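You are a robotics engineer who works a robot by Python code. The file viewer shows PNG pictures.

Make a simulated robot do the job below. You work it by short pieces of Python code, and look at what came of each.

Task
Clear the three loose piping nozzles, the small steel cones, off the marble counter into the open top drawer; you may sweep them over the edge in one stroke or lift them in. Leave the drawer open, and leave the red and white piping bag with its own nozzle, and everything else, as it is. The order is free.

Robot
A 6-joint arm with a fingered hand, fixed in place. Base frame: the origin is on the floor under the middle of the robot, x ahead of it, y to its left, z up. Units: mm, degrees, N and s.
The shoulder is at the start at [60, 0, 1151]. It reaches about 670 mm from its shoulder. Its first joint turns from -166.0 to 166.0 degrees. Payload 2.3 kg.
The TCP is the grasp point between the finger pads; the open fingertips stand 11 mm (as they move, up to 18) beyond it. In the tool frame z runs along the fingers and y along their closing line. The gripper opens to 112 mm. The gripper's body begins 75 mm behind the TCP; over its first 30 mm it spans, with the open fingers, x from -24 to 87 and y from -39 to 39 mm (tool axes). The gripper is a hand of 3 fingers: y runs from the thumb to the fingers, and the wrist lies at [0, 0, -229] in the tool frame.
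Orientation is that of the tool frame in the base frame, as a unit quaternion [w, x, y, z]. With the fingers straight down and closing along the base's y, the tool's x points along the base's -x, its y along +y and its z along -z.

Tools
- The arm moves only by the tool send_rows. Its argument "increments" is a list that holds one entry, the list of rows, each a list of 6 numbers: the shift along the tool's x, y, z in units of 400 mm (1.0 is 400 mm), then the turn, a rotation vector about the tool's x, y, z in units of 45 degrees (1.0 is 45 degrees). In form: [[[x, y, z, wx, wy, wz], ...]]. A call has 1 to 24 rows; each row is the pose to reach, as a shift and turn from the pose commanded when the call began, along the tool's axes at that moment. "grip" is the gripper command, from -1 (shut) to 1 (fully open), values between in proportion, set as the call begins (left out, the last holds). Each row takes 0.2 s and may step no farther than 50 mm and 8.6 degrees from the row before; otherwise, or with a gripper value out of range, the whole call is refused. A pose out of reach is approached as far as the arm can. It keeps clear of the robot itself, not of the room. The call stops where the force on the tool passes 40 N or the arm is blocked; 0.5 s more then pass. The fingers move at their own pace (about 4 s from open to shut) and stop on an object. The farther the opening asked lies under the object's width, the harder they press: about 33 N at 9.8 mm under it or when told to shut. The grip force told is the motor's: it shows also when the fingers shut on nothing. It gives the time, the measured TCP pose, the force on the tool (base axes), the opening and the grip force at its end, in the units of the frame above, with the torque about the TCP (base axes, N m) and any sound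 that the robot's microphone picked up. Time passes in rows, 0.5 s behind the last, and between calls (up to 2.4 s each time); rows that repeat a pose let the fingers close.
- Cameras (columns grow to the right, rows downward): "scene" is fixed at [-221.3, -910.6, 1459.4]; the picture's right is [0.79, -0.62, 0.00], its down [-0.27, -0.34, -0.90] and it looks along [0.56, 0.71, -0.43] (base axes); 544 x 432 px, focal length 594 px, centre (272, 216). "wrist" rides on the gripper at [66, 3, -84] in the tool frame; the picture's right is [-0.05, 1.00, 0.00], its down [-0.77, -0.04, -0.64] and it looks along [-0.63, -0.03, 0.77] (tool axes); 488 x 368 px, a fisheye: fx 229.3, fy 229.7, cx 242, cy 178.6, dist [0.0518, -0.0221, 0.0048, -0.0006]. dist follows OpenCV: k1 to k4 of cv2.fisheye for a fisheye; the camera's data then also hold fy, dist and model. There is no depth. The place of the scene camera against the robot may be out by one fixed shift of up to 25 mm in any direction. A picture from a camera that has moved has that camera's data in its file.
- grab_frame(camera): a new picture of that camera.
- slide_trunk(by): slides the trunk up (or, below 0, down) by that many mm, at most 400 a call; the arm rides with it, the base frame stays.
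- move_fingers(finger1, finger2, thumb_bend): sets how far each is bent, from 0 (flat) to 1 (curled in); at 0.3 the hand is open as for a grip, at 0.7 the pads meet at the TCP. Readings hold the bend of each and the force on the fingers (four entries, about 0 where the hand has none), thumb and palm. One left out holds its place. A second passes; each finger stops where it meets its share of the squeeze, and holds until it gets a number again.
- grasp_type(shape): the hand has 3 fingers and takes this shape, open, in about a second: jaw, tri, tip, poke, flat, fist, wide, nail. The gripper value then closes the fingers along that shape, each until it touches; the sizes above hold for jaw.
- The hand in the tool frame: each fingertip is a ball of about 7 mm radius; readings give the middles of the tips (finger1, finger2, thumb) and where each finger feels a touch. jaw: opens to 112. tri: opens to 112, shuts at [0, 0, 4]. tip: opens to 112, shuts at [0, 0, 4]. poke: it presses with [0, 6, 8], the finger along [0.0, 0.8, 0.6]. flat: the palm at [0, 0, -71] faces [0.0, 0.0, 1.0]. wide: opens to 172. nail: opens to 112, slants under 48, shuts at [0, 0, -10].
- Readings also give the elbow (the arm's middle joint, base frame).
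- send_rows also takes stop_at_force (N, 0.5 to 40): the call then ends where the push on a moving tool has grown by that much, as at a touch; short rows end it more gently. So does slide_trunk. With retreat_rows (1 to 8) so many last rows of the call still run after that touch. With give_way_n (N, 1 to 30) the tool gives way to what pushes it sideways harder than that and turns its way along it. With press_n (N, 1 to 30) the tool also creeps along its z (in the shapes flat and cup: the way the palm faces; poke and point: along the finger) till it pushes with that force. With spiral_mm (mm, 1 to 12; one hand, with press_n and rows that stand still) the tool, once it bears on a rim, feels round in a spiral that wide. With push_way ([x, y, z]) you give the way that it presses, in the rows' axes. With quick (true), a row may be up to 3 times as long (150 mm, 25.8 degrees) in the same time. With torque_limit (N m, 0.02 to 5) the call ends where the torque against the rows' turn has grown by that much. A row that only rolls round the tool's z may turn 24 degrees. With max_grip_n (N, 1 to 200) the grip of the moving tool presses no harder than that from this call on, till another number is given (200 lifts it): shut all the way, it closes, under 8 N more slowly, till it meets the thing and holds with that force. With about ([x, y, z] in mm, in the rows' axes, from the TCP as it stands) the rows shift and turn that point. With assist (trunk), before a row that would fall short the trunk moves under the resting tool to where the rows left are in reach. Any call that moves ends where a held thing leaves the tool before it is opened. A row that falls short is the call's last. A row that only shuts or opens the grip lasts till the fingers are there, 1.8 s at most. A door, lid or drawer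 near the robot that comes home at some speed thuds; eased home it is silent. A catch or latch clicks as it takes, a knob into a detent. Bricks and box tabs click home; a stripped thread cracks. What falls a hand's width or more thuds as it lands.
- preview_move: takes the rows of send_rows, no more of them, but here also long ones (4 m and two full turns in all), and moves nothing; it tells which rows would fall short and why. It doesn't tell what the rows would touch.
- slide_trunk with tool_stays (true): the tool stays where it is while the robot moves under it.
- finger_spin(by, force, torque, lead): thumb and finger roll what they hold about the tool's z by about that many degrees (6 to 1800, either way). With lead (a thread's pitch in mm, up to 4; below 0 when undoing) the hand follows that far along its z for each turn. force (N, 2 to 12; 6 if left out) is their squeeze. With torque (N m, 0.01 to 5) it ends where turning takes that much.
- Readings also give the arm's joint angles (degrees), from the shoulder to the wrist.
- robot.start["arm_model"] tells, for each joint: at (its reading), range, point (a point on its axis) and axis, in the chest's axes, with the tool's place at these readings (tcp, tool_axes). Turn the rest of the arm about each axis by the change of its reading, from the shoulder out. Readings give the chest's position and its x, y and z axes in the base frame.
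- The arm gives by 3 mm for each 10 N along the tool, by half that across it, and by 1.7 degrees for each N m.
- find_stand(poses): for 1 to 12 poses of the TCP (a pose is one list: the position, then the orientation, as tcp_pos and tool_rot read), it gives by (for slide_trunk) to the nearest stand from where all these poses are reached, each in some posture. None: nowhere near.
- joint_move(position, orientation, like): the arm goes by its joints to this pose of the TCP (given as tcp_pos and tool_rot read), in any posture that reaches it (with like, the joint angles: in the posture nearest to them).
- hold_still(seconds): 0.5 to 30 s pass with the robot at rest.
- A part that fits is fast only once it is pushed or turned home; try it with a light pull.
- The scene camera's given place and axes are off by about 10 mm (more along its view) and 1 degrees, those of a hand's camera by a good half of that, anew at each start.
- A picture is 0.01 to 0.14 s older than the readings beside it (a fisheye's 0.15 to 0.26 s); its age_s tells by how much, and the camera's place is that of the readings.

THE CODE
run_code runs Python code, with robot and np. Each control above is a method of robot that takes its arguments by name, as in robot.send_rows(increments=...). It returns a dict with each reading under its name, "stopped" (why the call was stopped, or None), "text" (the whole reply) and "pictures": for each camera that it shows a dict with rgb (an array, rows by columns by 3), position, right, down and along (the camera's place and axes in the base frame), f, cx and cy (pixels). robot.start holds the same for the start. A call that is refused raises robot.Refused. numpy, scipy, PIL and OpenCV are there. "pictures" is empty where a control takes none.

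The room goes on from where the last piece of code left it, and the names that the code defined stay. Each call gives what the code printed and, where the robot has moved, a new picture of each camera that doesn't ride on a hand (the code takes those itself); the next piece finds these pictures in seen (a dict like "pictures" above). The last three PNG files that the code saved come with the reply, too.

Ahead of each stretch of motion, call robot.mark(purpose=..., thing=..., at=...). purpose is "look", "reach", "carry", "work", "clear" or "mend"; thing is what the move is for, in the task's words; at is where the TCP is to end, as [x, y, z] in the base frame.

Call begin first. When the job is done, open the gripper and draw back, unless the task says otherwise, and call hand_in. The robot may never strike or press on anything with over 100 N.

Request:
begin()

```text
The code runs in /workdir/runs/start0.
clock: 0.0
tcp_pos: [97.0, -250.4, 1178.6]
tool_rot: [0.001, 0.0, 1.0, 0.0]
ft_force: [-0.9, 0.7, 0.8]
torque: [0.04, 0.0, -0.01]
grip_width: 112.2
grip_force: 0.1
shape: jaw
bend: [0.3, 0.3, 0.3]
finger forces: [0.1, 0.1, 0.0, 0.1, 0.1, 0.0]
fingertips: [[10.4, 61.9, 4.5], [-10.3, 61.6, 4.8], [0.0, -62.7, 4.3]]
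joint angles: [81.2, 3.5, 0.0, 86.7, -35.2, 109.3, 153.6]
elbow: [67.9, -40.8, 1381.0]
trunk travel left (down, up): [-506.0, 84.0]
chest position: [-1.0, 1.3, 1149.9]
chest axes: [[1.0, 0.0, 0.0011], [0.0, 1.0, -0.0005], [-0.0011, 0.0005, 1.0]]
at 0 s; pictures: scene
```

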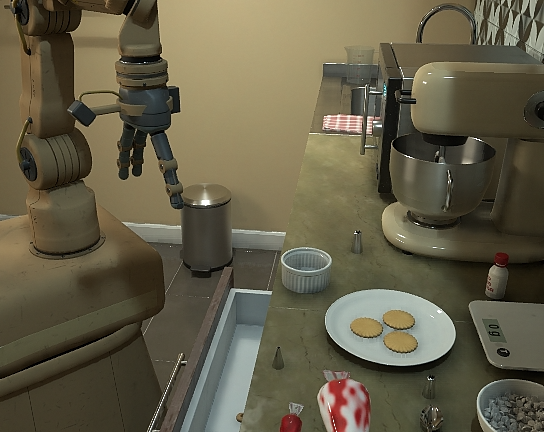

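```python
from PIL import Image
import cv2
s=robot.start
for k,v in s.items():
    if k!='pictures': print(k, v)
for k,p in s['pictures'].items():
    print(k,{a:b for a,b in p.items() if a!='rgb'})
r=robot.grab_frame(camera='scene'); sc=r['pictures']['scene']
r=robot.grab_frame(camera='wrist'); w0=r['pictures']['wrist']
print({a:b for a,b in w0.items() if a!='rgb'})
Image.fromarray(sc['rgb']).resize((1632,1296),Image.LANCZOS).save('sc.png')
Image.fromarray(w0['rgb']).resize((1464,1104),Image.LANCZOS).save('w0.png')
```

```text
stopped None
text clock: 0.0
tcp_pos: [97.0, -250.4, 1178.6]
tool_rot: [0.001, 0.0, 1.0, 0.0]
ft_force: [-0.9, 0.7, 0.8]
torque: [0.04, 0.0, -0.01]
grip_width: 112.2
grip_force: 0.1
shape: jaw
bend: [0.3, 0.3, 0.3]
finger forces: [0.1, 0.1, 0.0, 0.1, 0.1, 0.0]
fingertips: [[10.4, 61.9, 4.5], [-10.3, 61.6, 4.8], [0.0, -62.7, 4.3]]
joint angles: [81.2, 3.5, 0.0, 86.7, -35.2, 109.3, 153.6]
elbow: [67.9, -40.8, 1381.0]
trunk travel left (down, up): [-506.0, 84.0]
chest position: [-1.0, 1.3, 1149.9]
chest axes: [[1.0, 0.0, 0.0011], [0.0, 1.0, -0.0005], [-0.0011, 0.0005, 1.0]]
clock 0.0
tcp_pos [97.0, -250.4, 1178.6]
tool_rot [0.001, 0.0, 1.0, 0.0]
ft_force [-0.9, 0.7, 0.8]
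torque [0.04, 0.0, -0.01]
grip_width 112.2
grip_force 0.1
shape jaw
bend [0.3, 0.3, 0.3]
finger forces [0.1, 0.1, 0.0, 0.1, 0.1, 0.0]
fingertips [[10.4, 61.9, 4.5], [-10.3, 61.6, 4.8], [0.0, -62.7, 4.3]]
joint angles [81.2, 3.5, 0.0, 86.7, -35.2, 109.3, 153.6]
elbow [67.9, -40.8, 1381.0]
trunk travel left (down, up) [-506.0, 84.0]
chest position [-1.0, 1.3, 1149.9]
chest axes [[1.0, 0.0, 0.0011], [0.0, 1.0, -0.0005], [-0.0011, 0.0005, 1.0]]
arm_model {'at': [81.2, 3.45, 0.0, 86.7, -35.17, 109.27, 153.63], 'range': [[-164.0, 164.0], [-84.0, 118.0], [0.0, 0.0], [2.0, 147.0], [-164.0, 164.0], [-164.0, 164.0], [-172.0, 172.0]], 'point': [[61.2, -0.5, -141.2], [61.3, -0.6, 0.0], [62.0, -4.7, 68.5], [68.3, -43.9, 226.6], [78.6, -110.8, 256.4], [100.6, -252.7, 255.9], [100.5, -252.7, 185.9]], 'axis': [[-0.0011, 0.0005, -1.0], [0.9882, 0.1529, -0.0011], [0.0, 0.0, 0.0], [0.9882, 0.1529, -0.0011], [0.1529, -0.9882, -0.0034], [0.7753, -0.3845, -0.5012], [-0.0011, 0.0004, -1.0]], 'slides': [False, False, False, False, False, False, False], 'tcp': [100.4, -252.6, 27.1], 'tool_axes': [[-1.0, 0.0001, 0.0011], [0.0001, 1.0, 0.0004], [-0.0011, 0.0004, -1.0]]}
scene {'position': array([-221.3, -910.6, 1459.4]), 'right': array([ 0.7862, -0.6179,  0.    ]), 'down': array([-0.2679, -0.3409, -0.9011]), 'along': array([ 0.5568,  0.7085, -0.4336]), 'f': 593.5, 'cx': 272.0, 'cy': 216.0, 'age_s': 0.095}
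wrist {'position': array([  32.1, -247.9, 1262.4]), 'right': array([ 4.690e-02,  9.989e-01, -4.000e-04]), 'down': array([ 0.7708, -0.036 ,  0.6361]), 'along': array([ 0.6354, -0.0301, -0.7716]), 'f': 229.3, 'cx': 242.0, 'cy': 178.6, 'fy': 229.7, 'dist': array([ 0.0518, -0.0221,  0.0048, -0.0006]), 'model': 'fisheye', 'age_s': 0.189}
{'position': array([  32.1, -247.9, 1262.4]), 'right': array([ 4.690e-02,  9.989e-01, -4.000e-04]), 'down': array([ 0.7708, -0.036 ,  0.6361]), 'along': array([ 0.6354, -0.0301, -0.7716]), 'f': 229.3, 'cx': 242.0, 'cy': 178.6, 'fy': 229.7, 'dist': array([ 0.0518, -0.0221,  0.0048, -0.0006]), 'model': 'fisheye', 'age_s': 0.189}
at 0 s; pictures: sc.png, w0.png
```

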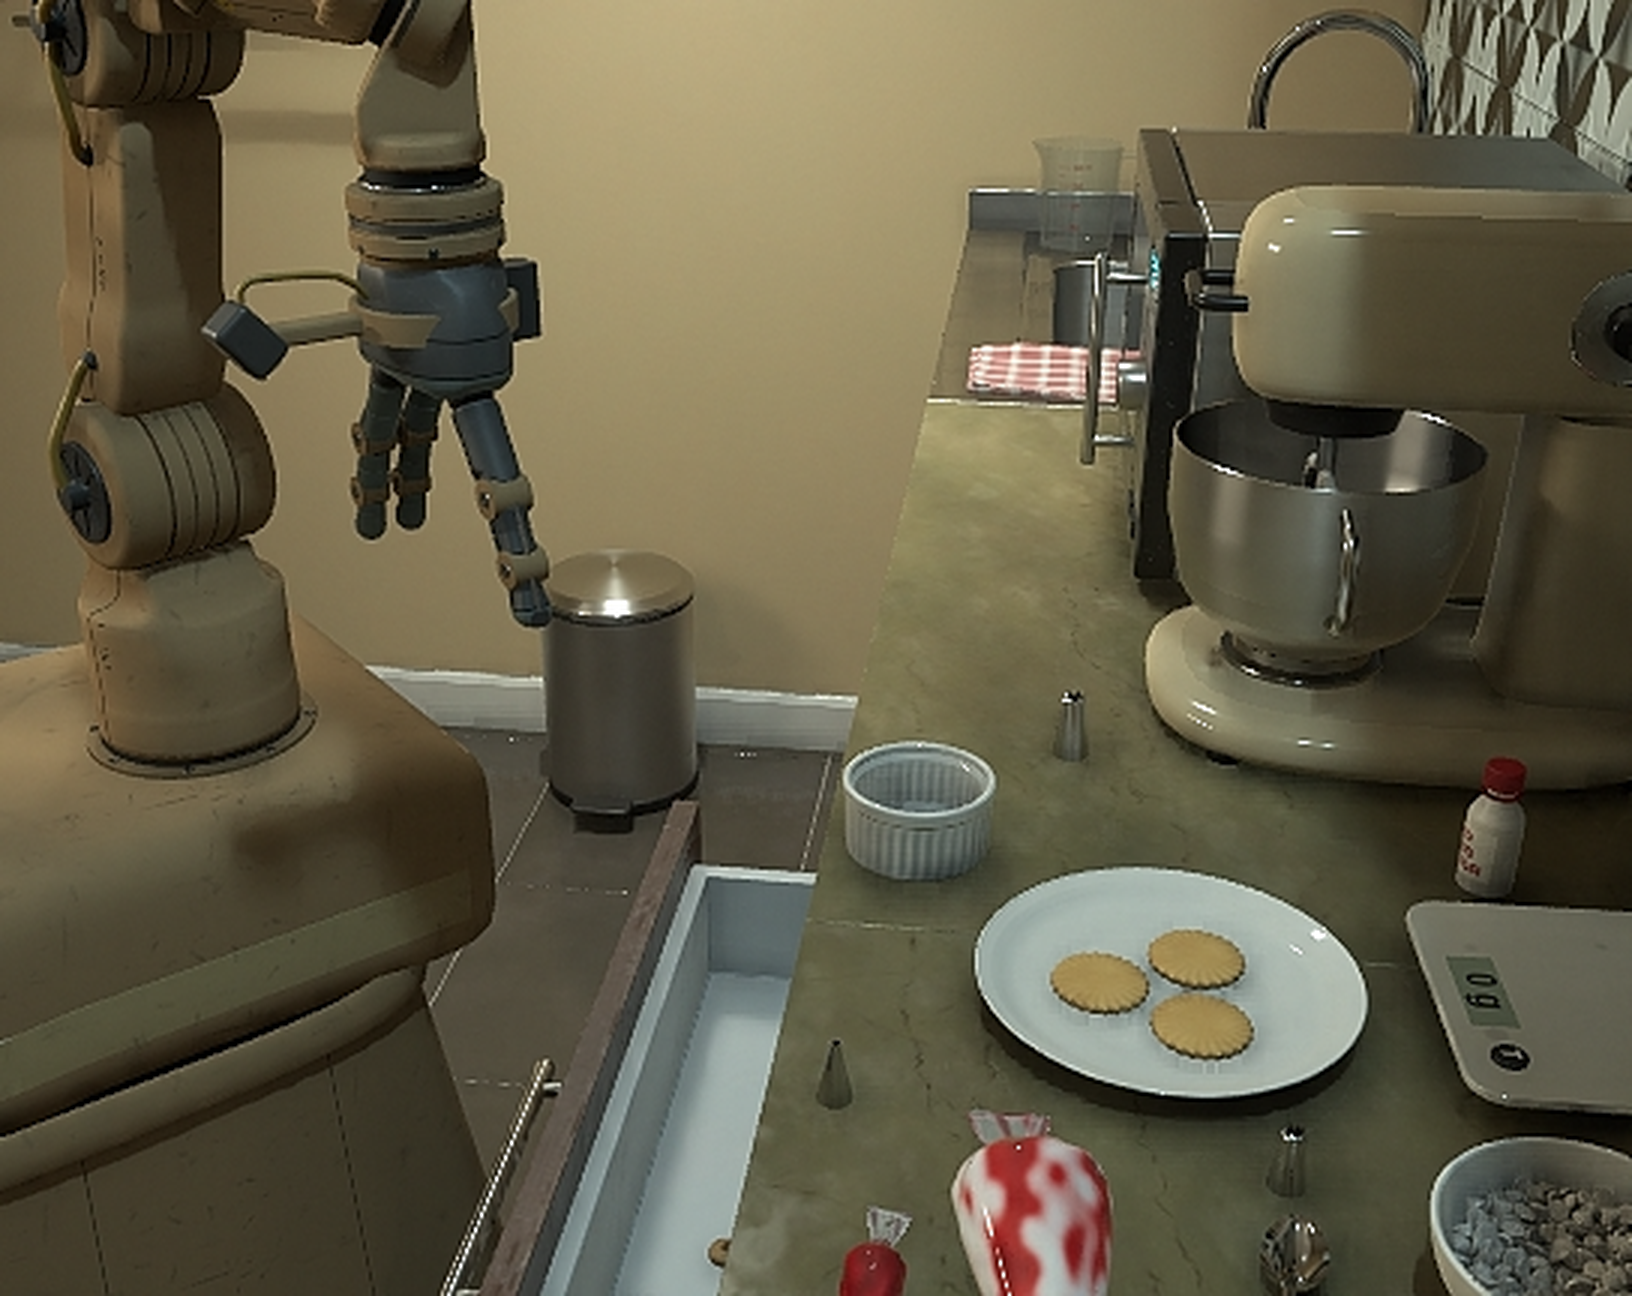

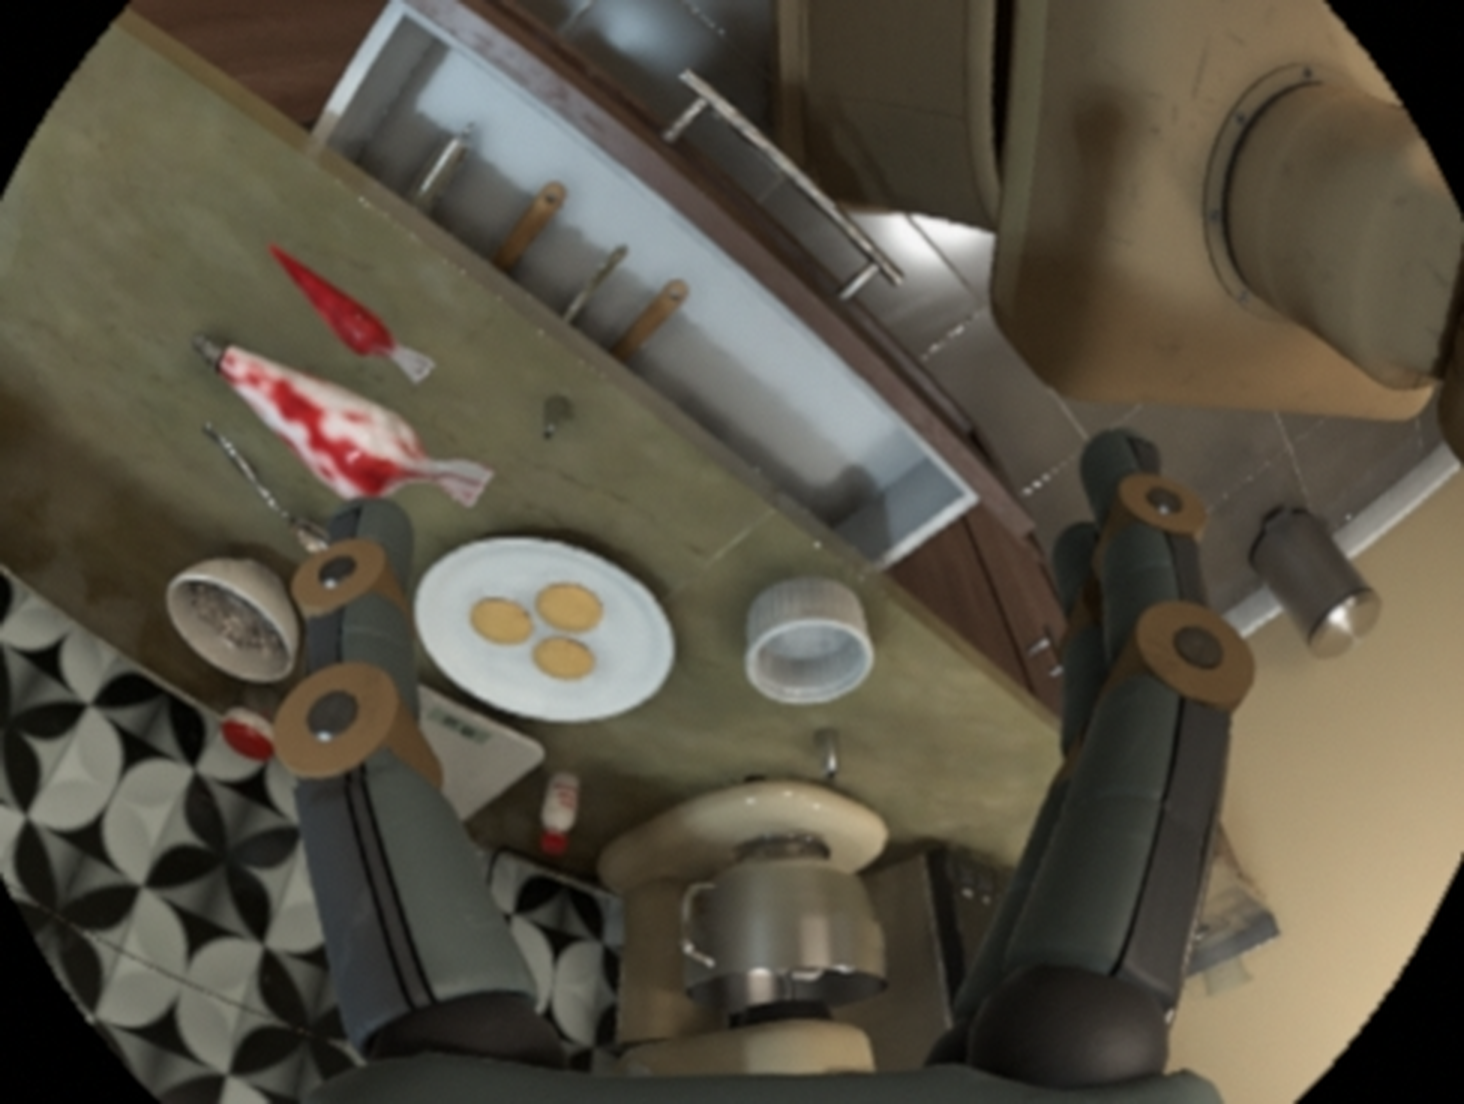

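```python
from scipy.spatial.transform import Rotation as Rot
def ray(p,u,v):
    if p.get('model')=='fisheye':
        K=np.array([[p['f'],0,p['cx']],[0,p['fy'],p['cy']],[0,0,1.]])
        xd=(u-p['cx'])/p['f']; yd=(v-p['cy'])/p['fy']; td=np.hypot(xd,yd); k=p['dist']; t=td
        for i in range(20):
            t=td/(1+k[0]*t**2+k[1]*t**4+k[2]*t**6+k[3]*t**8)
        c=np.array([np.sin(t)*xd/max(td,1e-9),np.sin(t)*yd/max(td,1e-9),np.cos(t)])
    else:
        c=np.array([(u-p['cx'])/p['f'],(v-p['cy'])/p['f'],1])
    d=c[0]*np.array(p['right'])+c[1]*np.array(p['down'])+c[2]*np.array(p['along'])
    return np.array(p['position'],float),d/np.linalg.norm(d)
def proj(p,X):
    d=np.array(X,float)-p['position']; c=np.array([d@p['right'],d@p['down'],d@p['along']])
    if p.get('model')=='fisheye':
        r=np.hypot(c[0],c[1]); t=np.arctan2(r,c[2]); k=p['dist']; td=t*(1+k[0]*t**2+k[1]*t**4+k[2]*t**6+k[3]*t**8)
        return np.array([p['cx']+p['f']*td*c[0]/r,p['cy']+p['fy']*td*c[1]/r])
    return np.array([p['cx']+p['f']*c[0]/c[2],p['cy']+p['f']*c[1]/c[2]])
def tri(*rs):
    A=np.zeros((3,3));b=np.zeros(3)
    for o,d in rs:
        M=np.eye(3)-np.outer(d,d);A+=M;b+=M@o
    X=np.linalg.solve(A,b)
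    return X,[np.linalg.norm(np.cross(X-o,d)) for o,d in rs]
def onz(r,z):
    o,d=r; return o+d*(z-o[2])/d[2]
def s3(u,v,k=3): return ((u+.5)/k-.5,(v+.5)/k-.5)
def crop(p,u,v,h=30,k=10,name='c.png'):
    x0=int(u-h);y0=int(v-h)
    im=Image.fromarray(p['rgb']).crop((x0,y0,x0+2*h,y0+2*h)).resize((2*h*k,2*h*k),Image.BICUBIC)
    if name: im.save(name)
    return im,(x0,y0)
np.set_printoptions(precision=1,suppress=True)
pairs={'Atip':((836,1042),(548,433)),'Abase':((835,1098),(558,408)),'Btip':((1072,695),(832,770)),'Bbase':((1071,752),(826,738)),
'cookie1':((1099,981),(569,606)),'cookie2':((1197,957),(564,658)),'cookie3':((1202,1024),(502,620)),
'drawer corner':((697,868),(976,497)),'ramekin top':((920,779),(810,660)),'bottlecap':((1505,768),(553,845)),'seam':((810,921),(775,512)),'redbagtie':((881,1243),(392,352)),'handlehole':((722,1248),(677,291))}
for k,(a,b) in pairs.items():
    print(k,tri(ray(sc,*s3(*a)),ray(w0,*s3(*b))))
ims=[crop(sc,u,v,25,10,None)[0] for u,v in [(278,358),(357,242),(430,390)]]
im=Image.new('RGB',(1500,500))
for i,x in enumerate(ims): im.paste(x,(500*i,0))
im.save('c.png')
```

```text
Atip (array([ 227.6, -363.5,  910.1]), [np.float64(7.455107804640462), np.float64(7.455107804640514)])
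Abase (array([ 227.8, -364.2,  876.4]), [np.float64(8.578124777512084), np.float64(8.57812477751194)])
Btip (array([ 575.8, -179.4,  923.5]), [np.float64(11.476110701982915), np.float64(11.47611070198307)])
Bbase (array([ 578.9, -181. ,  882.4]), [np.float64(14.38142315851448), np.float64(14.381423158514277)])
cookie1 (array([ 390.5, -386.4,  889.2]), [np.float64(9.270263143306543), np.float64(9.270263143306677)])
cookie2 (array([ 449.9, -403.3,  889.4]), [np.float64(10.104005293655215), np.float64(10.104005293655195)])
cookie3 (array([ 405.1, -445.4,  889.3]), [np.float64(9.07305680698051), np.float64(9.073056806980693)])
drawer corner (array([359.1, -53.4, 806.2]), [np.float64(11.8607095341564), np.float64(11.860709534156445)])
ramekin top (array([ 419.9, -204.8,  923.2]), [np.float64(10.09560840068931), np.float64(10.09560840068942)])
bottlecap (array([ 649.4, -450.1,  962.5]), [np.float64(11.592629337887509), np.float64(11.592629337887324)])
seam (array([ 319.4, -227.1,  872.1]), [np.float64(10.154123604746898), np.float64(10.154123604746847)])
redbagtie (array([ 174.6, -462.1,  886. ]), [np.float64(7.469331727515666), np.float64(7.469331727515631)])
handlehole (array([ 205. , -294.1,  735.3]), [np.float64(7.97770656998394), np.float64(7.9777065699839715)])
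at 0 s; pictures: c.png
```

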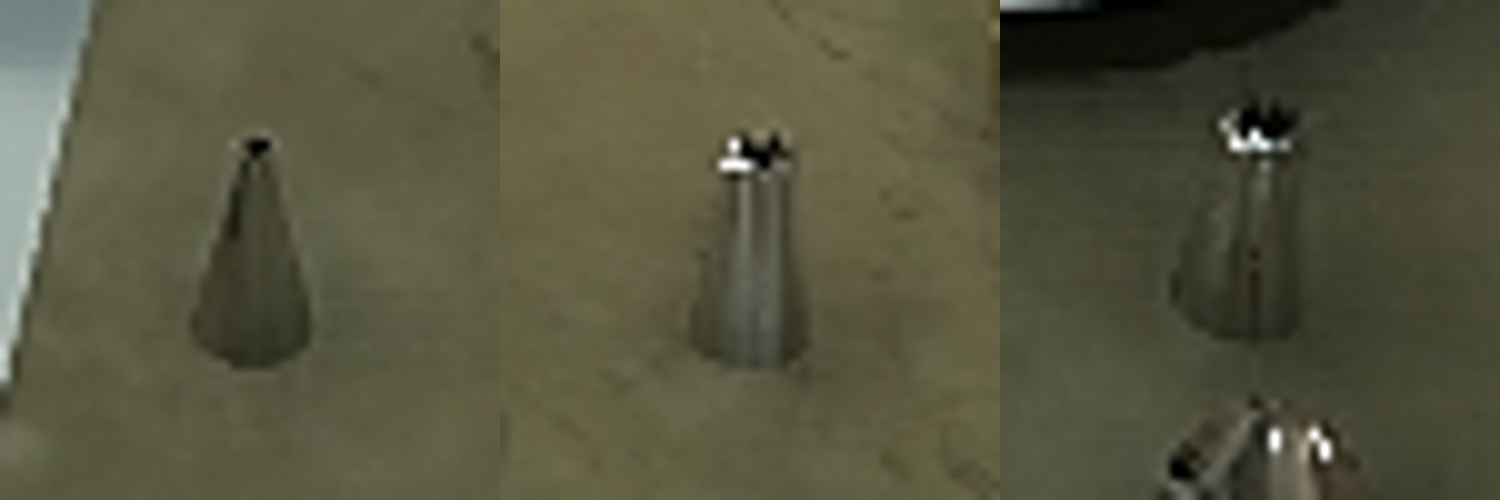

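```python
from PIL import ImageDraw
def Rq(q): return Rot.from_quat([q[1],q[2],q[3],q[0]]).as_matrix()
def qR(R):
    q=Rot.from_matrix(R).as_quat(); return [float(q[3]),float(q[0]),float(q[1]),float(q[2])]
st=r
print({k:v for k,v in r.items() if k not in('pictures','text')})
R0=Rq(s['tool_rot']);P0=np.array(s['tcp_pos'])
tips=[P0+R0@np.array(t) for t in s['fingertips']]
def overlay(p,pts,box=None,k=3,name='o.png',rad=7):
    im=Image.fromarray(p['rgb'])
    if box is None: box=(0,0)+im.size
    im=im.crop(box); im=im.resize((im.size[0]*k,im.size[1]*k),Image.BICUBIC); d=ImageDraw.Draw(im)
    for X in pts:
        u,v=proj(p,X); rr=rad*p['f']/np.linalg.norm(X-p['position'])*k
        u=(u+.5-box[0])*k;v=(v+.5-box[1])*k
        d.ellipse((u-rr,v-rr,u+rr,v+rr),outline=(255,0,0)); d.point((u,v),fill=(255,255,0))
    if name: im.save(name)
    return im
overlay(sc,tips+[w0['position']],(50,80,210,220),8,'o1.png')
overlay(w0,tips,None,3,'o2.png')
def ortho(p,z,xr,yr,res=1):
    xs=np.arange(xr[1],xr[0],-res); ys=np.arange(yr[1],yr[0],-res)
    X,Y=np.meshgrid(xs,ys,indexing='ij'); P=np.stack([X,Y,np.full(X.shape,z)],-1).reshape(-1,3)
    uv=proj(p,P).astype(np.float32)
    return cv2.remap(p['rgb'],uv[0].reshape(X.shape),uv[1].reshape(X.shape),cv2.INTER_CUBIC)
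Image.fromarray(np.hstack([ortho(sc,877,(-100,800),(-800,50)),ortho(w0,877,(-100,800),(-800,50))])).save('o3.png')
```

```text
{'stopped': None, 'taken': ''}
at 0 s; pictures: o1.png, o2.png, o3.png
```

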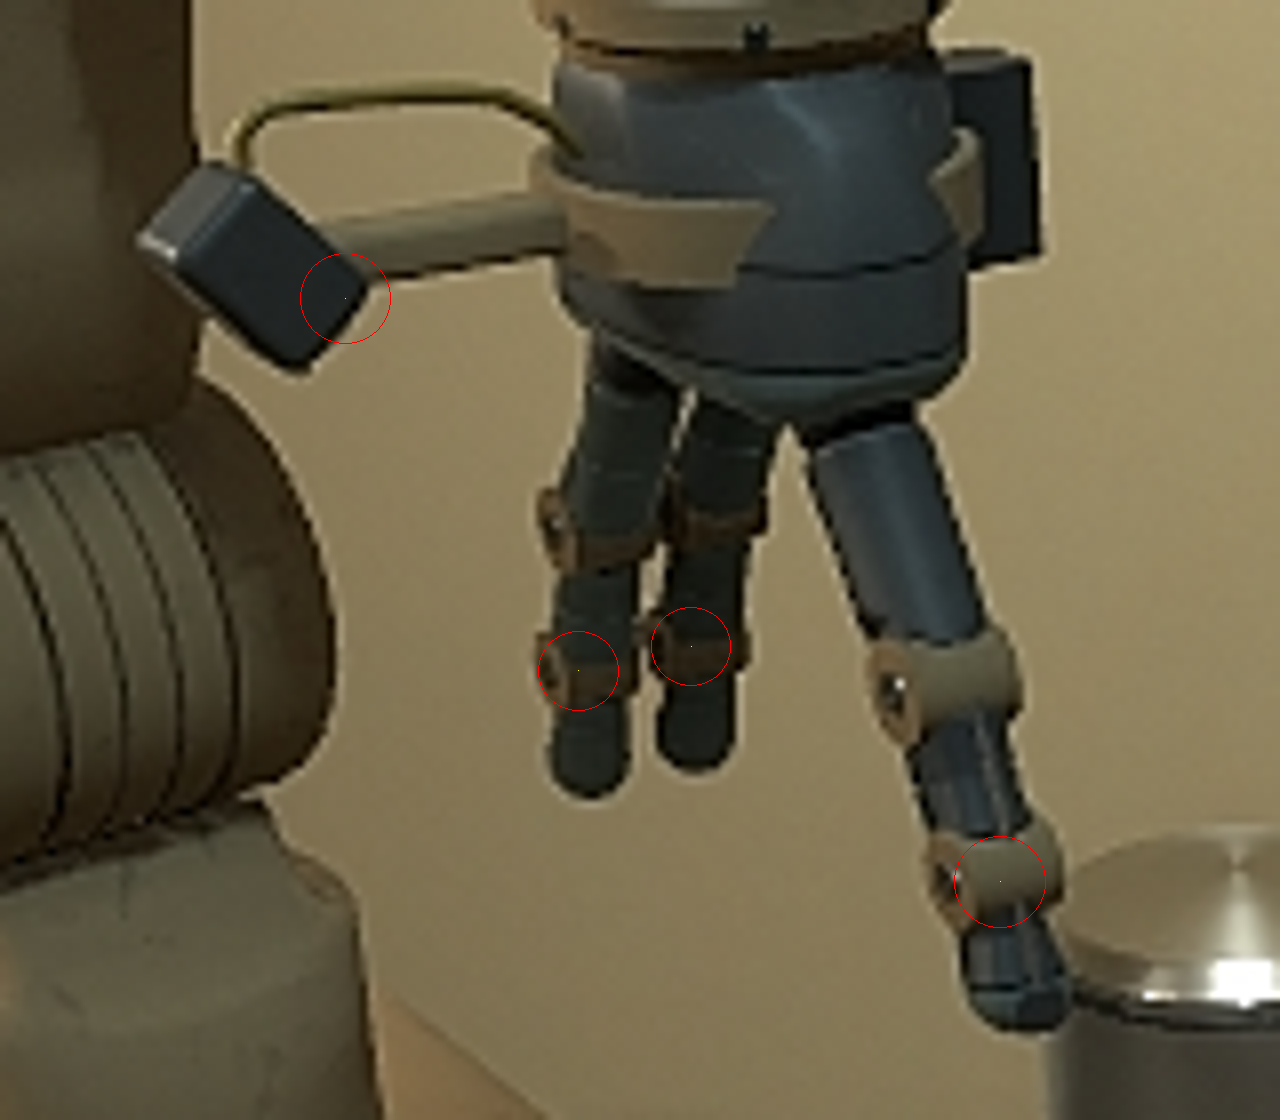

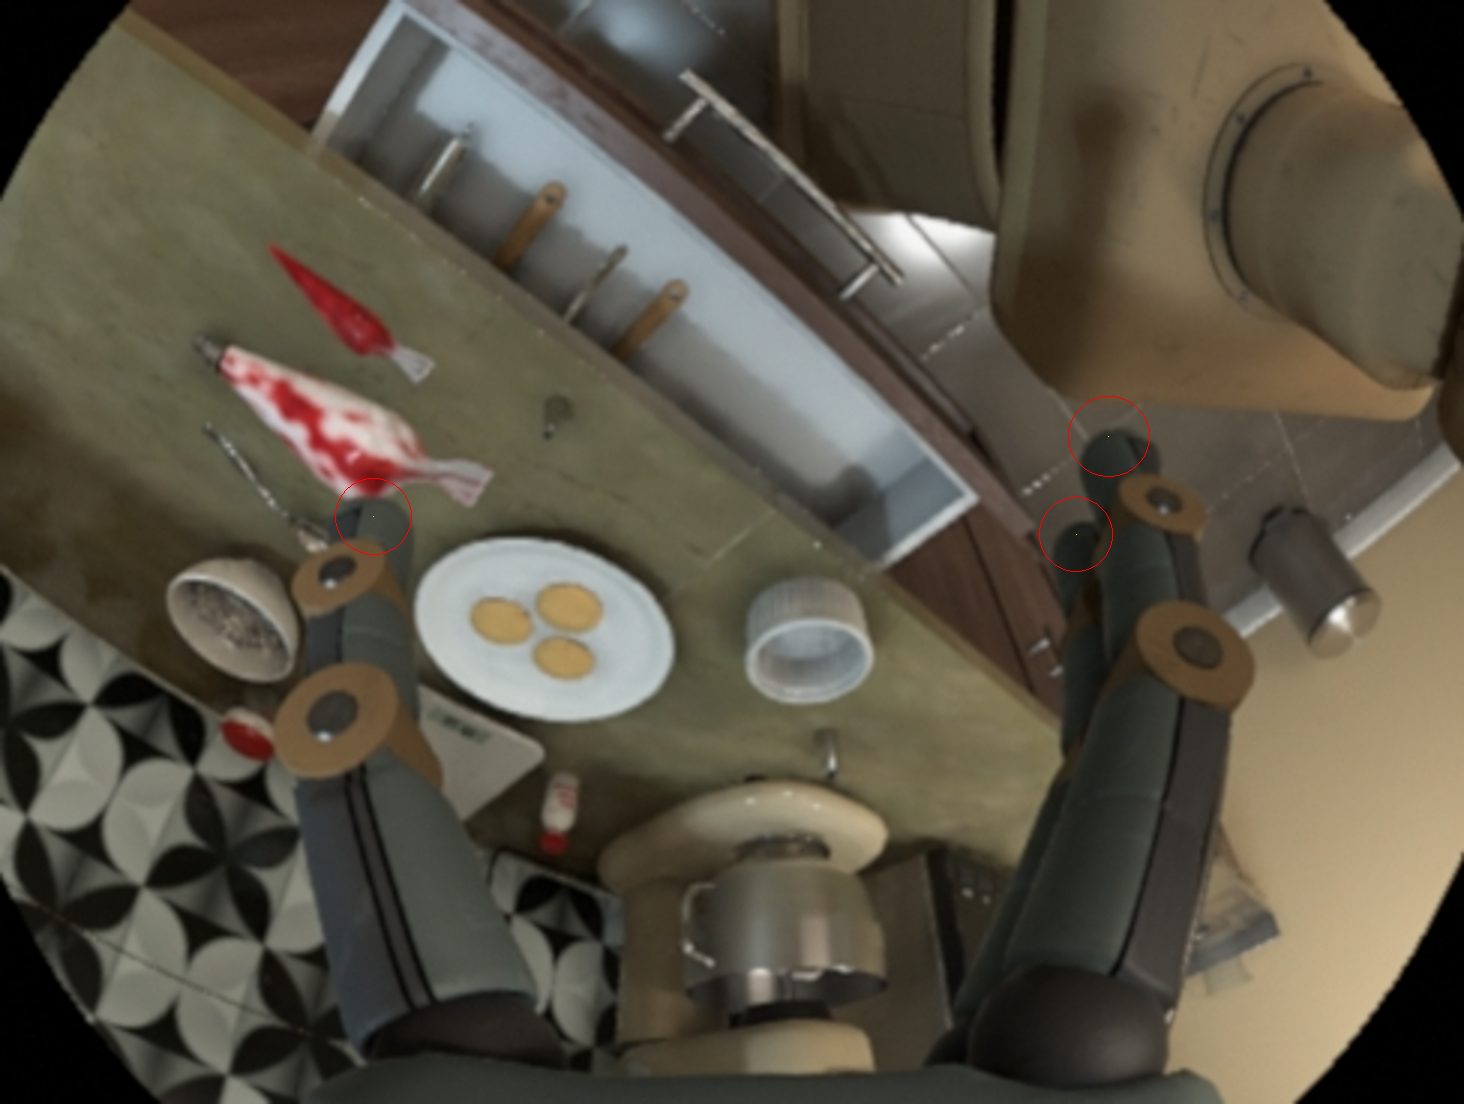

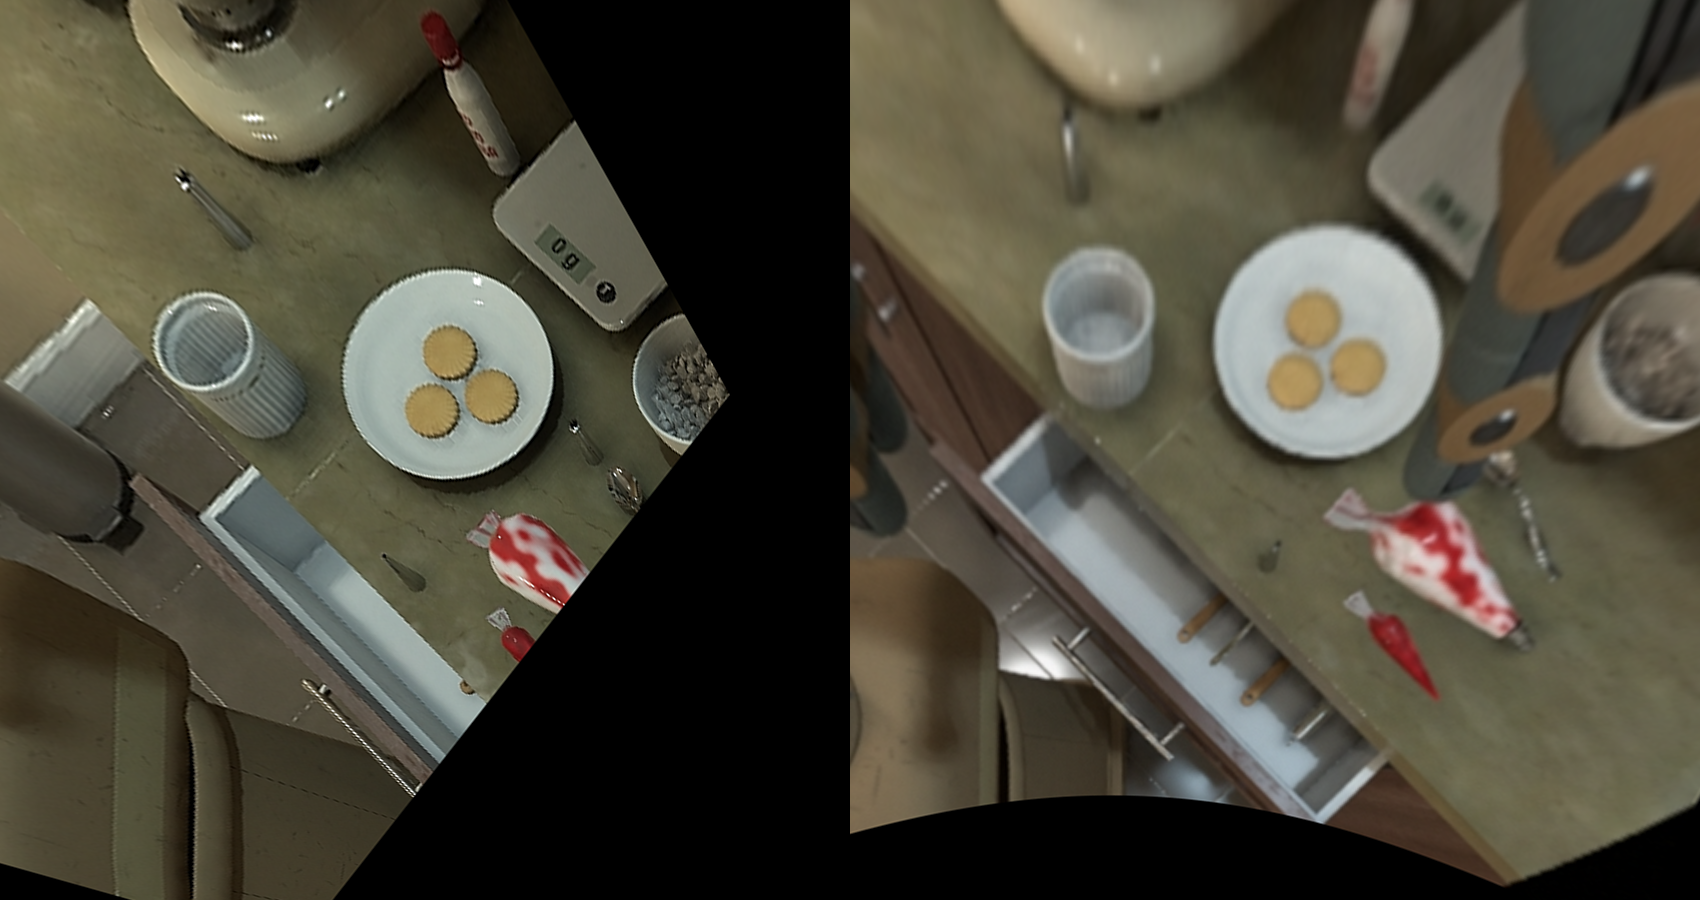

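```python
from scipy.optimize import least_squares
w0['R']=R0; w0['P']=P0; w0['kind']='w'; sc['kind']='s'
def fix(p,x):
    q=dict(p)
    if p['kind']=='s':
        dR=Rot.from_rotvec(np.radians(x[3:6])).as_matrix(); q['position']=p['position']+x[0:3]
    else:
        dR=Rot.from_rotvec(p['R']@np.radians(x[9:12])).as_matrix(); q['position']=p['position']+p['R']@x[6:9]
    for k in('right','down','along'): q[k]=dR@p[k]
    return q
def cs(u,v,box,k): return ((u+.5)/k-.5+box[0],(v+.5)/k-.5+box[1])
known=[(sc,tips[0],cs(590,760,(50,80),8),.7),(sc,tips[1],cs(695,735,(50,80),8),.7),(sc,tips[2],cs(1020,985,(50,80),8),1),
(w0,tips[0],s3(1120,468),1.5),(w0,tips[1],s3(1088,557),1.5),(w0,tips[2],s3(372,540),1.5)]
obs={k:[(sc,s3(*a),.7),(w0,s3(*b),.7)] for k,(a,b) in pairs.items()}
for k in('redbagtie','seam','Bbase','Btip','ramekin top'): obs[k]=[(p,uv,1.5) for p,uv,_ in obs[k]]
onplane=['Abase','Bbase','seam']
def ba(verbose=True):
    names=list(obs)
    X0=[]
    for n in names:
        X0.append(tri(*[ray(p,*uv) for p,uv,_ in obs[n]])[0] if len(obs[n])>1 else onz(ray(obs[n][0][0],*obs[n][0][1]),880))
    def res(x):
        o=[x[0:3]/16,x[3:6]/.7,x[6:9]/4,x[9:12]/.45]
        for p,X,uv,sg in known: o.append((proj(fix(p,x),X)-uv)/sg)
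        D={n:x[13+3*i:16+3*i] for i,n in enumerate(names)}
        for n in names:
            for p,uv,sg in obs[n]: o.append((proj(fix(p,x),D[n])-uv)/sg)
            if n in onplane: o.append([(D[n][2]-x[12])/.5])
            if n.endswith('tip') and n[0]+'base' in D: o.append((D[n][:2]-D[n[0]+'base'][:2])/.3)
        o.append([(D['cookie1'][2]-D['cookie2'][2])/.7,(D['cookie1'][2]-D['cookie3'][2])/.7])
        return np.concatenate(o)
    sol=least_squares(res,np.concatenate([np.zeros(12),[880],np.ravel(X0)]),loss='soft_l1',f_scale=2)
    x=sol.x; sd=np.sqrt(np.diag(np.linalg.inv(sol.jac.T@sol.jac)))
    D={n:x[13+3*i:16+3*i] for i,n in enumerate(names)}
    if verbose:
        print('cal',np.round(x[:13],2).tolist(),'\nsd',sd[:13],'cost',sol.cost)
        for i,n in enumerate(names): print(n,D[n],sd[13+3*i:16+3*i],[proj(fix(p,x),D[n])-uv for p,uv,_ in obs[n]])
        print([proj(fix(p,x),X)-uv for p,X,uv,sg in known])
    return x[:13],D
cal,D=ba()
scf=fix(sc,cal);w0f=fix(w0,cal);Z=cal[12]
print('C',onz(ray(scf,*cs(237,308,(405,365),10)),Z),'A',onz(ray(scf,*cs(252,333,(253,333),10)),Z),'B',onz(ray(scf,*cs(250,340,(332,217),10)),Z))
print('edge',[onz(ray(scf,*s3(*a)),Z) for a in[(721,1290),(810,921),(858,700),(925,403)]])
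```

```text
cal [0.84, 18.47, 2.47, 0.27, -0.57, -0.38, 2.25, -1.27, 3.74, 0.06, 0.23, -0.26, 897.13] 
sd [7.9 9.2 7.5 0.4 0.4 0.4 0.9 1.2 0.9 0.4 0.4 0.3 5.9] cost 7.162294406379341
Atip [ 219.4 -359.   929.9] [3.7 2.4 5.2] [array([0.1, 0.2]), array([-0.2,  0.2])]
Abase [ 219.4 -359.   897.2] [3.7 2.4 5.9] [array([ 0.2, -0.3]), array([ 0.3, -0.7])]
Btip [ 565.8 -180.1  937. ] [11.2  4.6  6.7] [array([0.5, 0.6]), array([-0.3,  0.8])]
Bbase [ 565.8 -180.1  897.1] [11.2  4.6  5.9] [array([-0.5, -0.6]), array([ 0.3, -0.8])]
cookie1 [ 380.  -380.9  905.8] [6.7 3.3 6.2] [array([-0.1,  0.4]), array([0.2, 0.3])]
cookie2 [ 438.3 -397.7  905.7] [7.9 3.7 6.2] [array([-0.1,  0. ]), array([-0.1,  0.3])]
cookie3 [ 394.6 -438.2  905.7] [7.1 3.9 6.2] [array([-0.2,  0.2]), array([-0.1,  0.4])]
drawer corner [340.4 -68.  837.5] [8.1 6.5 9.4] [array([ 0.3, -0.2]), array([ 0.1, -0.5])]
ramekin top [ 406.9 -206.5  940.8] [8.9 4.6 7.2] [array([-0.3,  0.5]), array([0. , 0.7])]
bottlecap [ 639.8 -443.4  972.9] [12.3  4.8  6.2] [array([-0. ,  0.1]), array([0. , 0.1])]
seam [ 305.  -230.5  897.1] [5.8 3.4 5.9] [array([-0.1, -0.6]), array([-0.4, -0.2])]
redbagtie [ 169.2 -452.7  904.5] [3.7 3.9 6.2] [array([ 0.5, -0.3]), array([ 0.1, -0.8])]
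handlehole [ 196.1 -293.8  766.1] [4.4 2.9 8.8] [array([ 0.3, -0.1]), array([ 0.1, -0.4])]
[array([-0.7,  0.1]), array([0.4, 0.1]), array([-0.2, -0.4]), array([ 0. , -1.1]), array([-1.1,  1.3]), array([0.6, 0. ])]
C [ 340.8 -534.4  897.1] A [ 218.2 -359.4  897.1] B [ 563.8 -183.1  897.1]
edge [array([ 102.6, -425.9,  897.1]), array([ 304. , -232. ,  897.1]), array([502. , -36.1, 897.1]), array([1004.7,  457.5,  897.1])]
at 0 s; pictures: none, as the robot has not moved
```

```python
overlay(scf,[],(195,250,295,350),10,'o1.png')
overlay(w0f,[],(260,110,360,210),10,'o2.png')
def toolR(az,tilt,roll=0):
    a=np.radians(az);t=np.radians(tilt);o=np.array([np.cos(a),np.sin(a),0]);up=np.array([0,0,1.])
    z=np.sin(t)*o-np.cos(t)*up; x=np.cos(t)*o+np.sin(t)*up
    return np.stack([x,np.cross(z,x),z],1)@Rot.from_euler('z',roll,degrees=True).as_matrix()
for nm,P,az,ts in[('A',(219,-359,917),-50,[0]),('B',(562,-180,918),-20,[20,25,30,35]),('C',(339,-530,918),-62,[40,44,47,50,53])]:
    for t in ts:
        print(nm,t,robot.find_stand(poses=[list(P)+qR(toolR(az,t))])['text'])
```

```text
A 0 by: 0.0
B 20 by: None
B 25 by: None
B 30 by: 0.0
B 35 by: 0.0
C 40 by: None
C 44 by: None
C 47 by: None
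C 50 by: None
C 53 by: -100.0
at 0 s; pictures: scene, o1.png, o2.png
```

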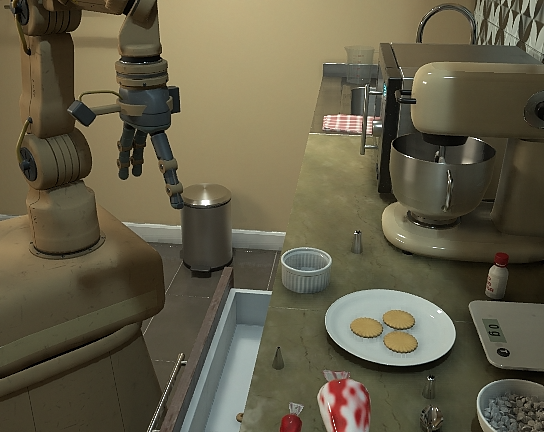

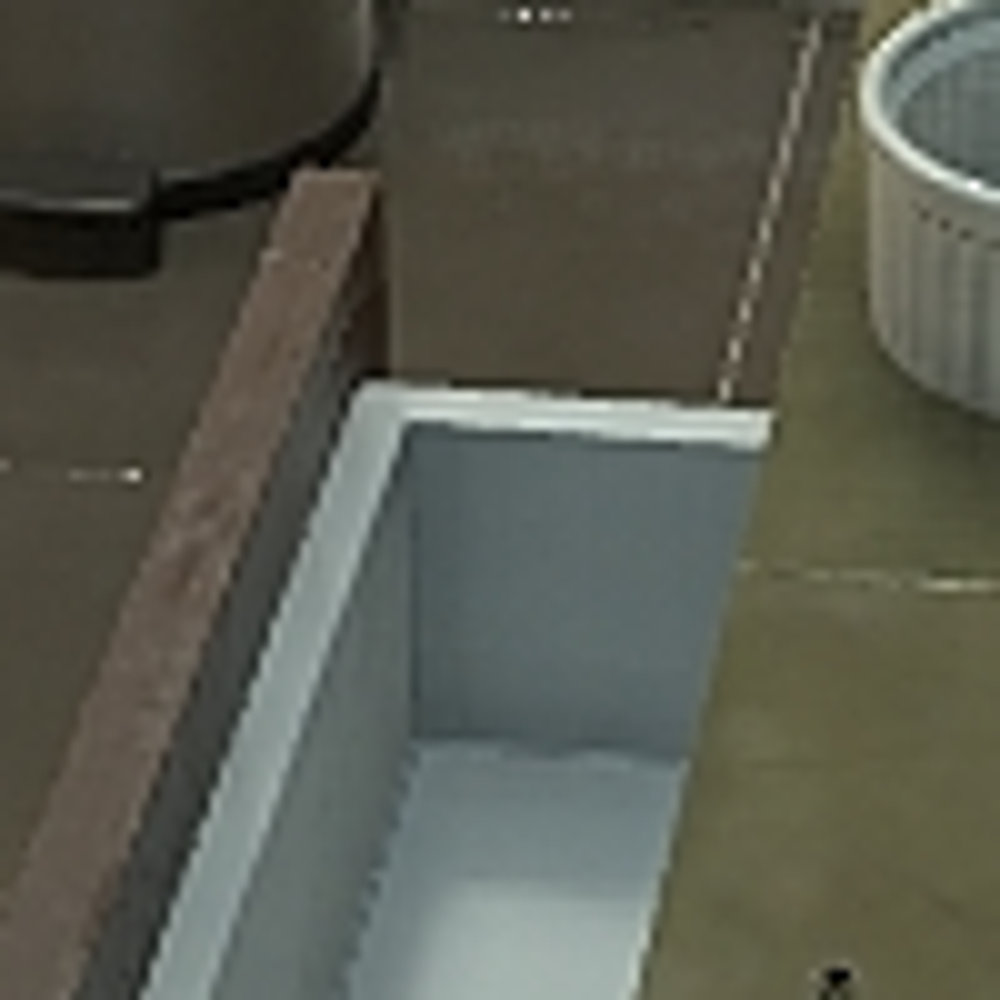

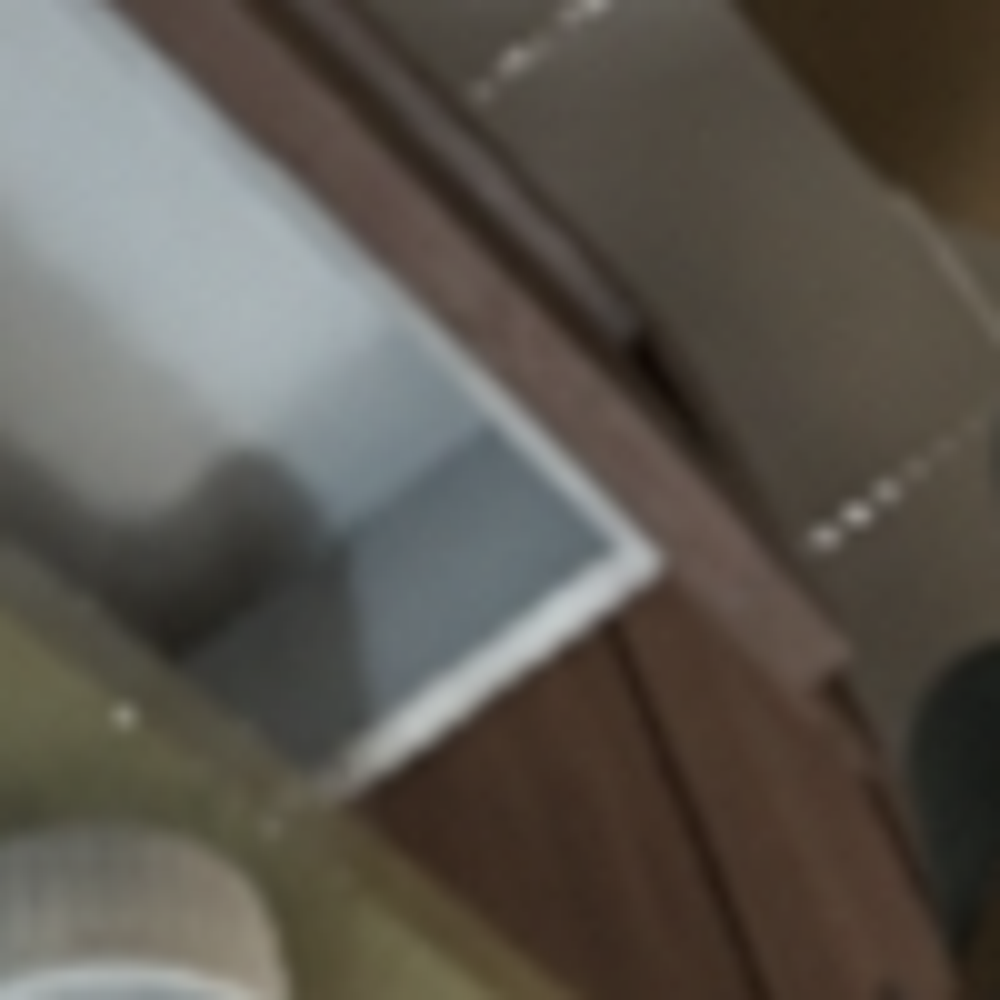

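```python
obs['inner corner']=[(sc,cs(405,422,(195,250),10),.7),(w0,cs(620,545,(260,110),10),.7)]
obs['front outer']=[(sc,cs(297,168,(195,250),10),.7),(w0,cs(850,660,(260,110),10),1)]
obs['front inner']=[(sc,cs(378,172,(195,250),10),.7),(w0,cs(803,698,(260,110),10),1)]
del obs['drawer corner']
cal,D=ba(False);scf=fix(sc,cal);w0f=fix(w0,cal);Z=cal[12];print(cal)
def frame():
    global E0,ee,nn
    ed=[onz(ray(scf,*s3(*a)),Z) for a in[(721,1290),(810,921),(858,700)]]
    E0=ed[1].copy();E0[2]=0;ee=ed[2]-ed[0];ee/=np.linalg.norm(ee);nn=np.array([ee[1],-ee[0],0])
frame()
def en(X): return np.array([(X-E0)@ee,(X-E0)@nn,X[2]])
def xyz(e,n,z): return E0+e*ee+n*nn+np.array([0,0,z])
for k in D: print(k,D[k],en(D[k]))
o,d=ray(scf,*cs(416,742,(195,250),10)); t=(D['inner corner']-o)[:2]@d[:2]/(d[:2]@d[:2]); print('floor',en(o+t*d))
print('other end',en(onz(ray(w0f,*s3(405,8)),D['inner corner'][2])))
from scipy.spatial.transform import Slerp
cmdP=P0.copy();cmdR=R0.copy()
def rows_from(poses):
    return [[*(cmdR.T@(P-cmdP)/400).tolist(),*(np.degrees(Rot.from_matrix(cmdR.T@R).as_rotvec())/45).tolist()] for P,R in poses]
def path(wps,step=35,astep=7.5,n=None,smooth=.15,ease=.35):
    """flowing path through waypoints (P,R), corners rounded"""
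    W=[(cmdP,cmdR)]+[(np.array(P,float),R) for P,R in wps]
    L=[max(np.linalg.norm(b[0]-a[0])/step,np.degrees(Rot.from_matrix(a[1].T@b[1]).magnitude())/astep,1e-3) for a,b in zip(W,W[1:])]
    T=np.r_[0,np.cumsum(L)];tot=T[-1]
    if n is None: n=int(min(24,max(2,np.ceil(tot*(1+ease*.57)))))
    sl=Slerp(T,Rot.from_matrix([w[1] for w in W]));PP=np.array([w[0] for w in W]);out=[]
    for i in range(1,n+1):
        u=i/n;t=min(tot,tot*((1-ease)*u+ease*(.5-.5*np.cos(np.pi*u))))
        h=min(smooth*tot,t,tot-t);ts=np.clip(t+np.linspace(-h,h,11),0,tot)
        out.append((np.array([np.interp(ts,T,PP[:,j]).mean() for j in range(3)]),sl(ts).mean().as_matrix()))
    return out
def go(poses,**kw):
    global cmdP,cmdR,last
    last=robot.send_rows(increments=[rows_from(poses)],**kw)
    print(last['text'])
    if last['stopped']: cmdP=np.array(last['tcp_pos']);cmdR=Rq(last['tool_rot'])
    else: cmdP,cmdR=poses[-1]
    print('cmd',cmdP,'ang err',np.degrees(Rot.from_matrix(cmdR.T@Rq(last['tool_rot'])).as_rotvec()))
    return last
def wpic():
    p=robot.grab_frame(camera='wrist')['pictures']['wrist'];p['kind']='w';p['R']=Rq(last['tool_rot']);p['P']=np.array(last['tcp_pos']);p['tips']=[p['P']+p['R']@np.array(t) for t in last['fingertips']];return p
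def spic():
    p=robot.grab_frame(camera='scene')['pictures']['scene'];p['kind']='s';return p
def gv(w): return 2*w/112-1
A=D['Abase']
ps=path([((A[0],A[1],Z+85),toolR(-60,0))],astep=12)
print(len(ps),robot.preview_move(increments=[rows_from(ps)])['text'])
for e in(-100,-50,0,50):
    for t in (0,15,25):
        print(e,t,xyz(e,-30,810),robot.find_stand(poses=[list(xyz(e,-30,810))+qR(toolR(-46,t))])['text'])
```

```text
[  1.9  18.1   3.2   0.2  -0.5  -0.3   2.2  -1.2   3.8   0.1   0.2  -0.2
 897.1]
Atip [ 219.3 -359.1  929.9] [-148.9   31.8  929.9]
Abase [ 219.3 -359.1  897.2] [-149.    31.8  897.2]
Btip [ 564.9 -180.4  937.2] [223.  145.8 937.2]
Bbase [ 564.9 -180.5  897.1] [223.  145.8 897.1]
cookie1 [ 379.7 -381.   906. ] [-49.6 159.6 906. ]
cookie2 [ 437.8 -397.8  905.9] [-19.8 212.3 905.9]
cookie3 [ 394.2 -438.3  905.9] [-79.3 210.8 905.9]
ramekin top [ 406.3 -206.8  941. ] [ 91.3  53.7 941. ]
bottlecap [ 638.8 -443.6  973.2] [ 91.8 385.5 973.2]
seam [ 304.7 -230.6  897.1] [  1.9  -0.3 897.1]
redbagtie [ 169.1 -452.9  904.5] [-250.4   63.8  904.5]
handlehole [ 195.9 -293.8  765.9] [-120.   -31.2  765.9]
inner corner [340.7 -75.9 833.9] [135.9 -85.7 833.9]
front outer [351.4 -25.1 864.5] [ 179.  -114.6  864.5]
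front inner [365.3 -33.1 862.1] [183.4 -99.2 862.1]
floor [136.  -85.1 758.3]
other end [-375.9  -85.6  833.9]
12 every row is in reach
fingertips at the last pose, as now bent (base frame): [[172.0, -400.0, 976.0], [162.0, -383.0, 977.0], [275.0, -329.0, 977.0]]
-100 0 [ 211.1 -280.7  810. ] by: 0.0
-100 15 [ 211.1 -280.7  810. ] by: 0.0
-100 25 [ 211.1 -280.7  810. ] by: 0.0
-50 0 [ 246.8 -245.7  810. ] by: 0.0
-50 15 [ 246.8 -245.7  810. ] by: 0.0
-50 25 [ 246.8 -245.7  810. ] by: 0.0
0 0 [ 282.5 -210.8  810. ] by: 0.0
0 15 [ 282.5 -210.8  810. ] by: 0.0
0 25 [ 282.5 -210.8  810. ] by: 0.0
50 0 [ 318.3 -175.8  810. ] by: 0.0
50 15 [ 318.3 -175.8  810. ] by: 0.0
50 25 [ 318.3 -175.8  810. ] by: 0.0
at 0 s; pictures: scene
```

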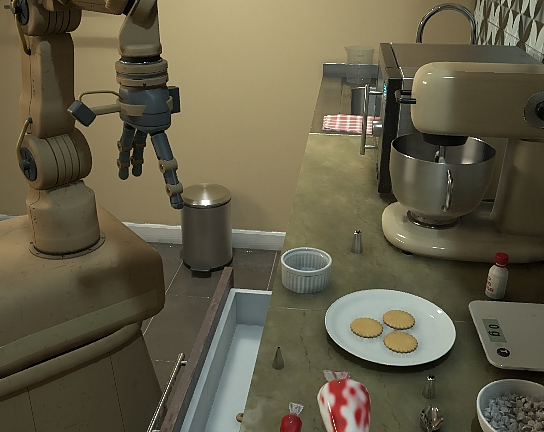

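```python
robot.mark(purpose='reach',thing='loose piping nozzle near the counter edge',at=[float(A[0]),float(A[1]),float(Z+20)])
ps=path([((A[0]-10,A[1]+9,Z+140),toolR(-85,0)),((A[0],A[1],Z+72),toolR(-60,0))],astep=7.8)
print(len(ps))
go(ps,grip=gv(46))
w1=wpic();s1=spic()
overlay(fix(w1,cal),w1['tips']+[D['Abase'],D['Atip']],None,3,'o1.png')
overlay(fix(s1,cal),w1['tips'],(200,180,380,390),6,'o2.png')
```

```text
19
clock: 4.3
tcp_pos: [219.8, -360.6, 969.7]
tool_rot: [-0.002, 0.866, -0.501, 0.0]
ft_force: [-0.2, 1.1, 0.4]
torque: [-0.04, 0.0, 0.0]
grip_width: 45.2
grip_force: 0.1
shape: jaw
bend: [0.54, 0.54, 0.54]
finger forces: [0.0, 0.0, 0.1, 0.0, 0.0, 0.1]
fingertips: [[10.3, 29.4, 4.7], [-9.2, 29.6, 5.0], [0.3, -29.9, 4.4]]
joint angles: [66.0, 50.8, 0.0, 67.7, -20.1, 72.6, 63.9]
elbow: [139.8, -177.8, 1272.9]
joints allow a turn about the tool's z of: [100.0, -230.0]
trunk travel left (down, up): [-506.0, 84.0]
chest position: [-1.3, -0.6, 1151.2]
chest axes: [[1.0, 0.0, 0.0008], [0.0, 1.0, 0.0001], [-0.0008, -0.0001, 1.0]]
cmd [ 219.3 -359.1  969.1] ang err [ 0.2 -0.1  0.1]
at 4 s; pictures: scene, o1.png, o2.png
```

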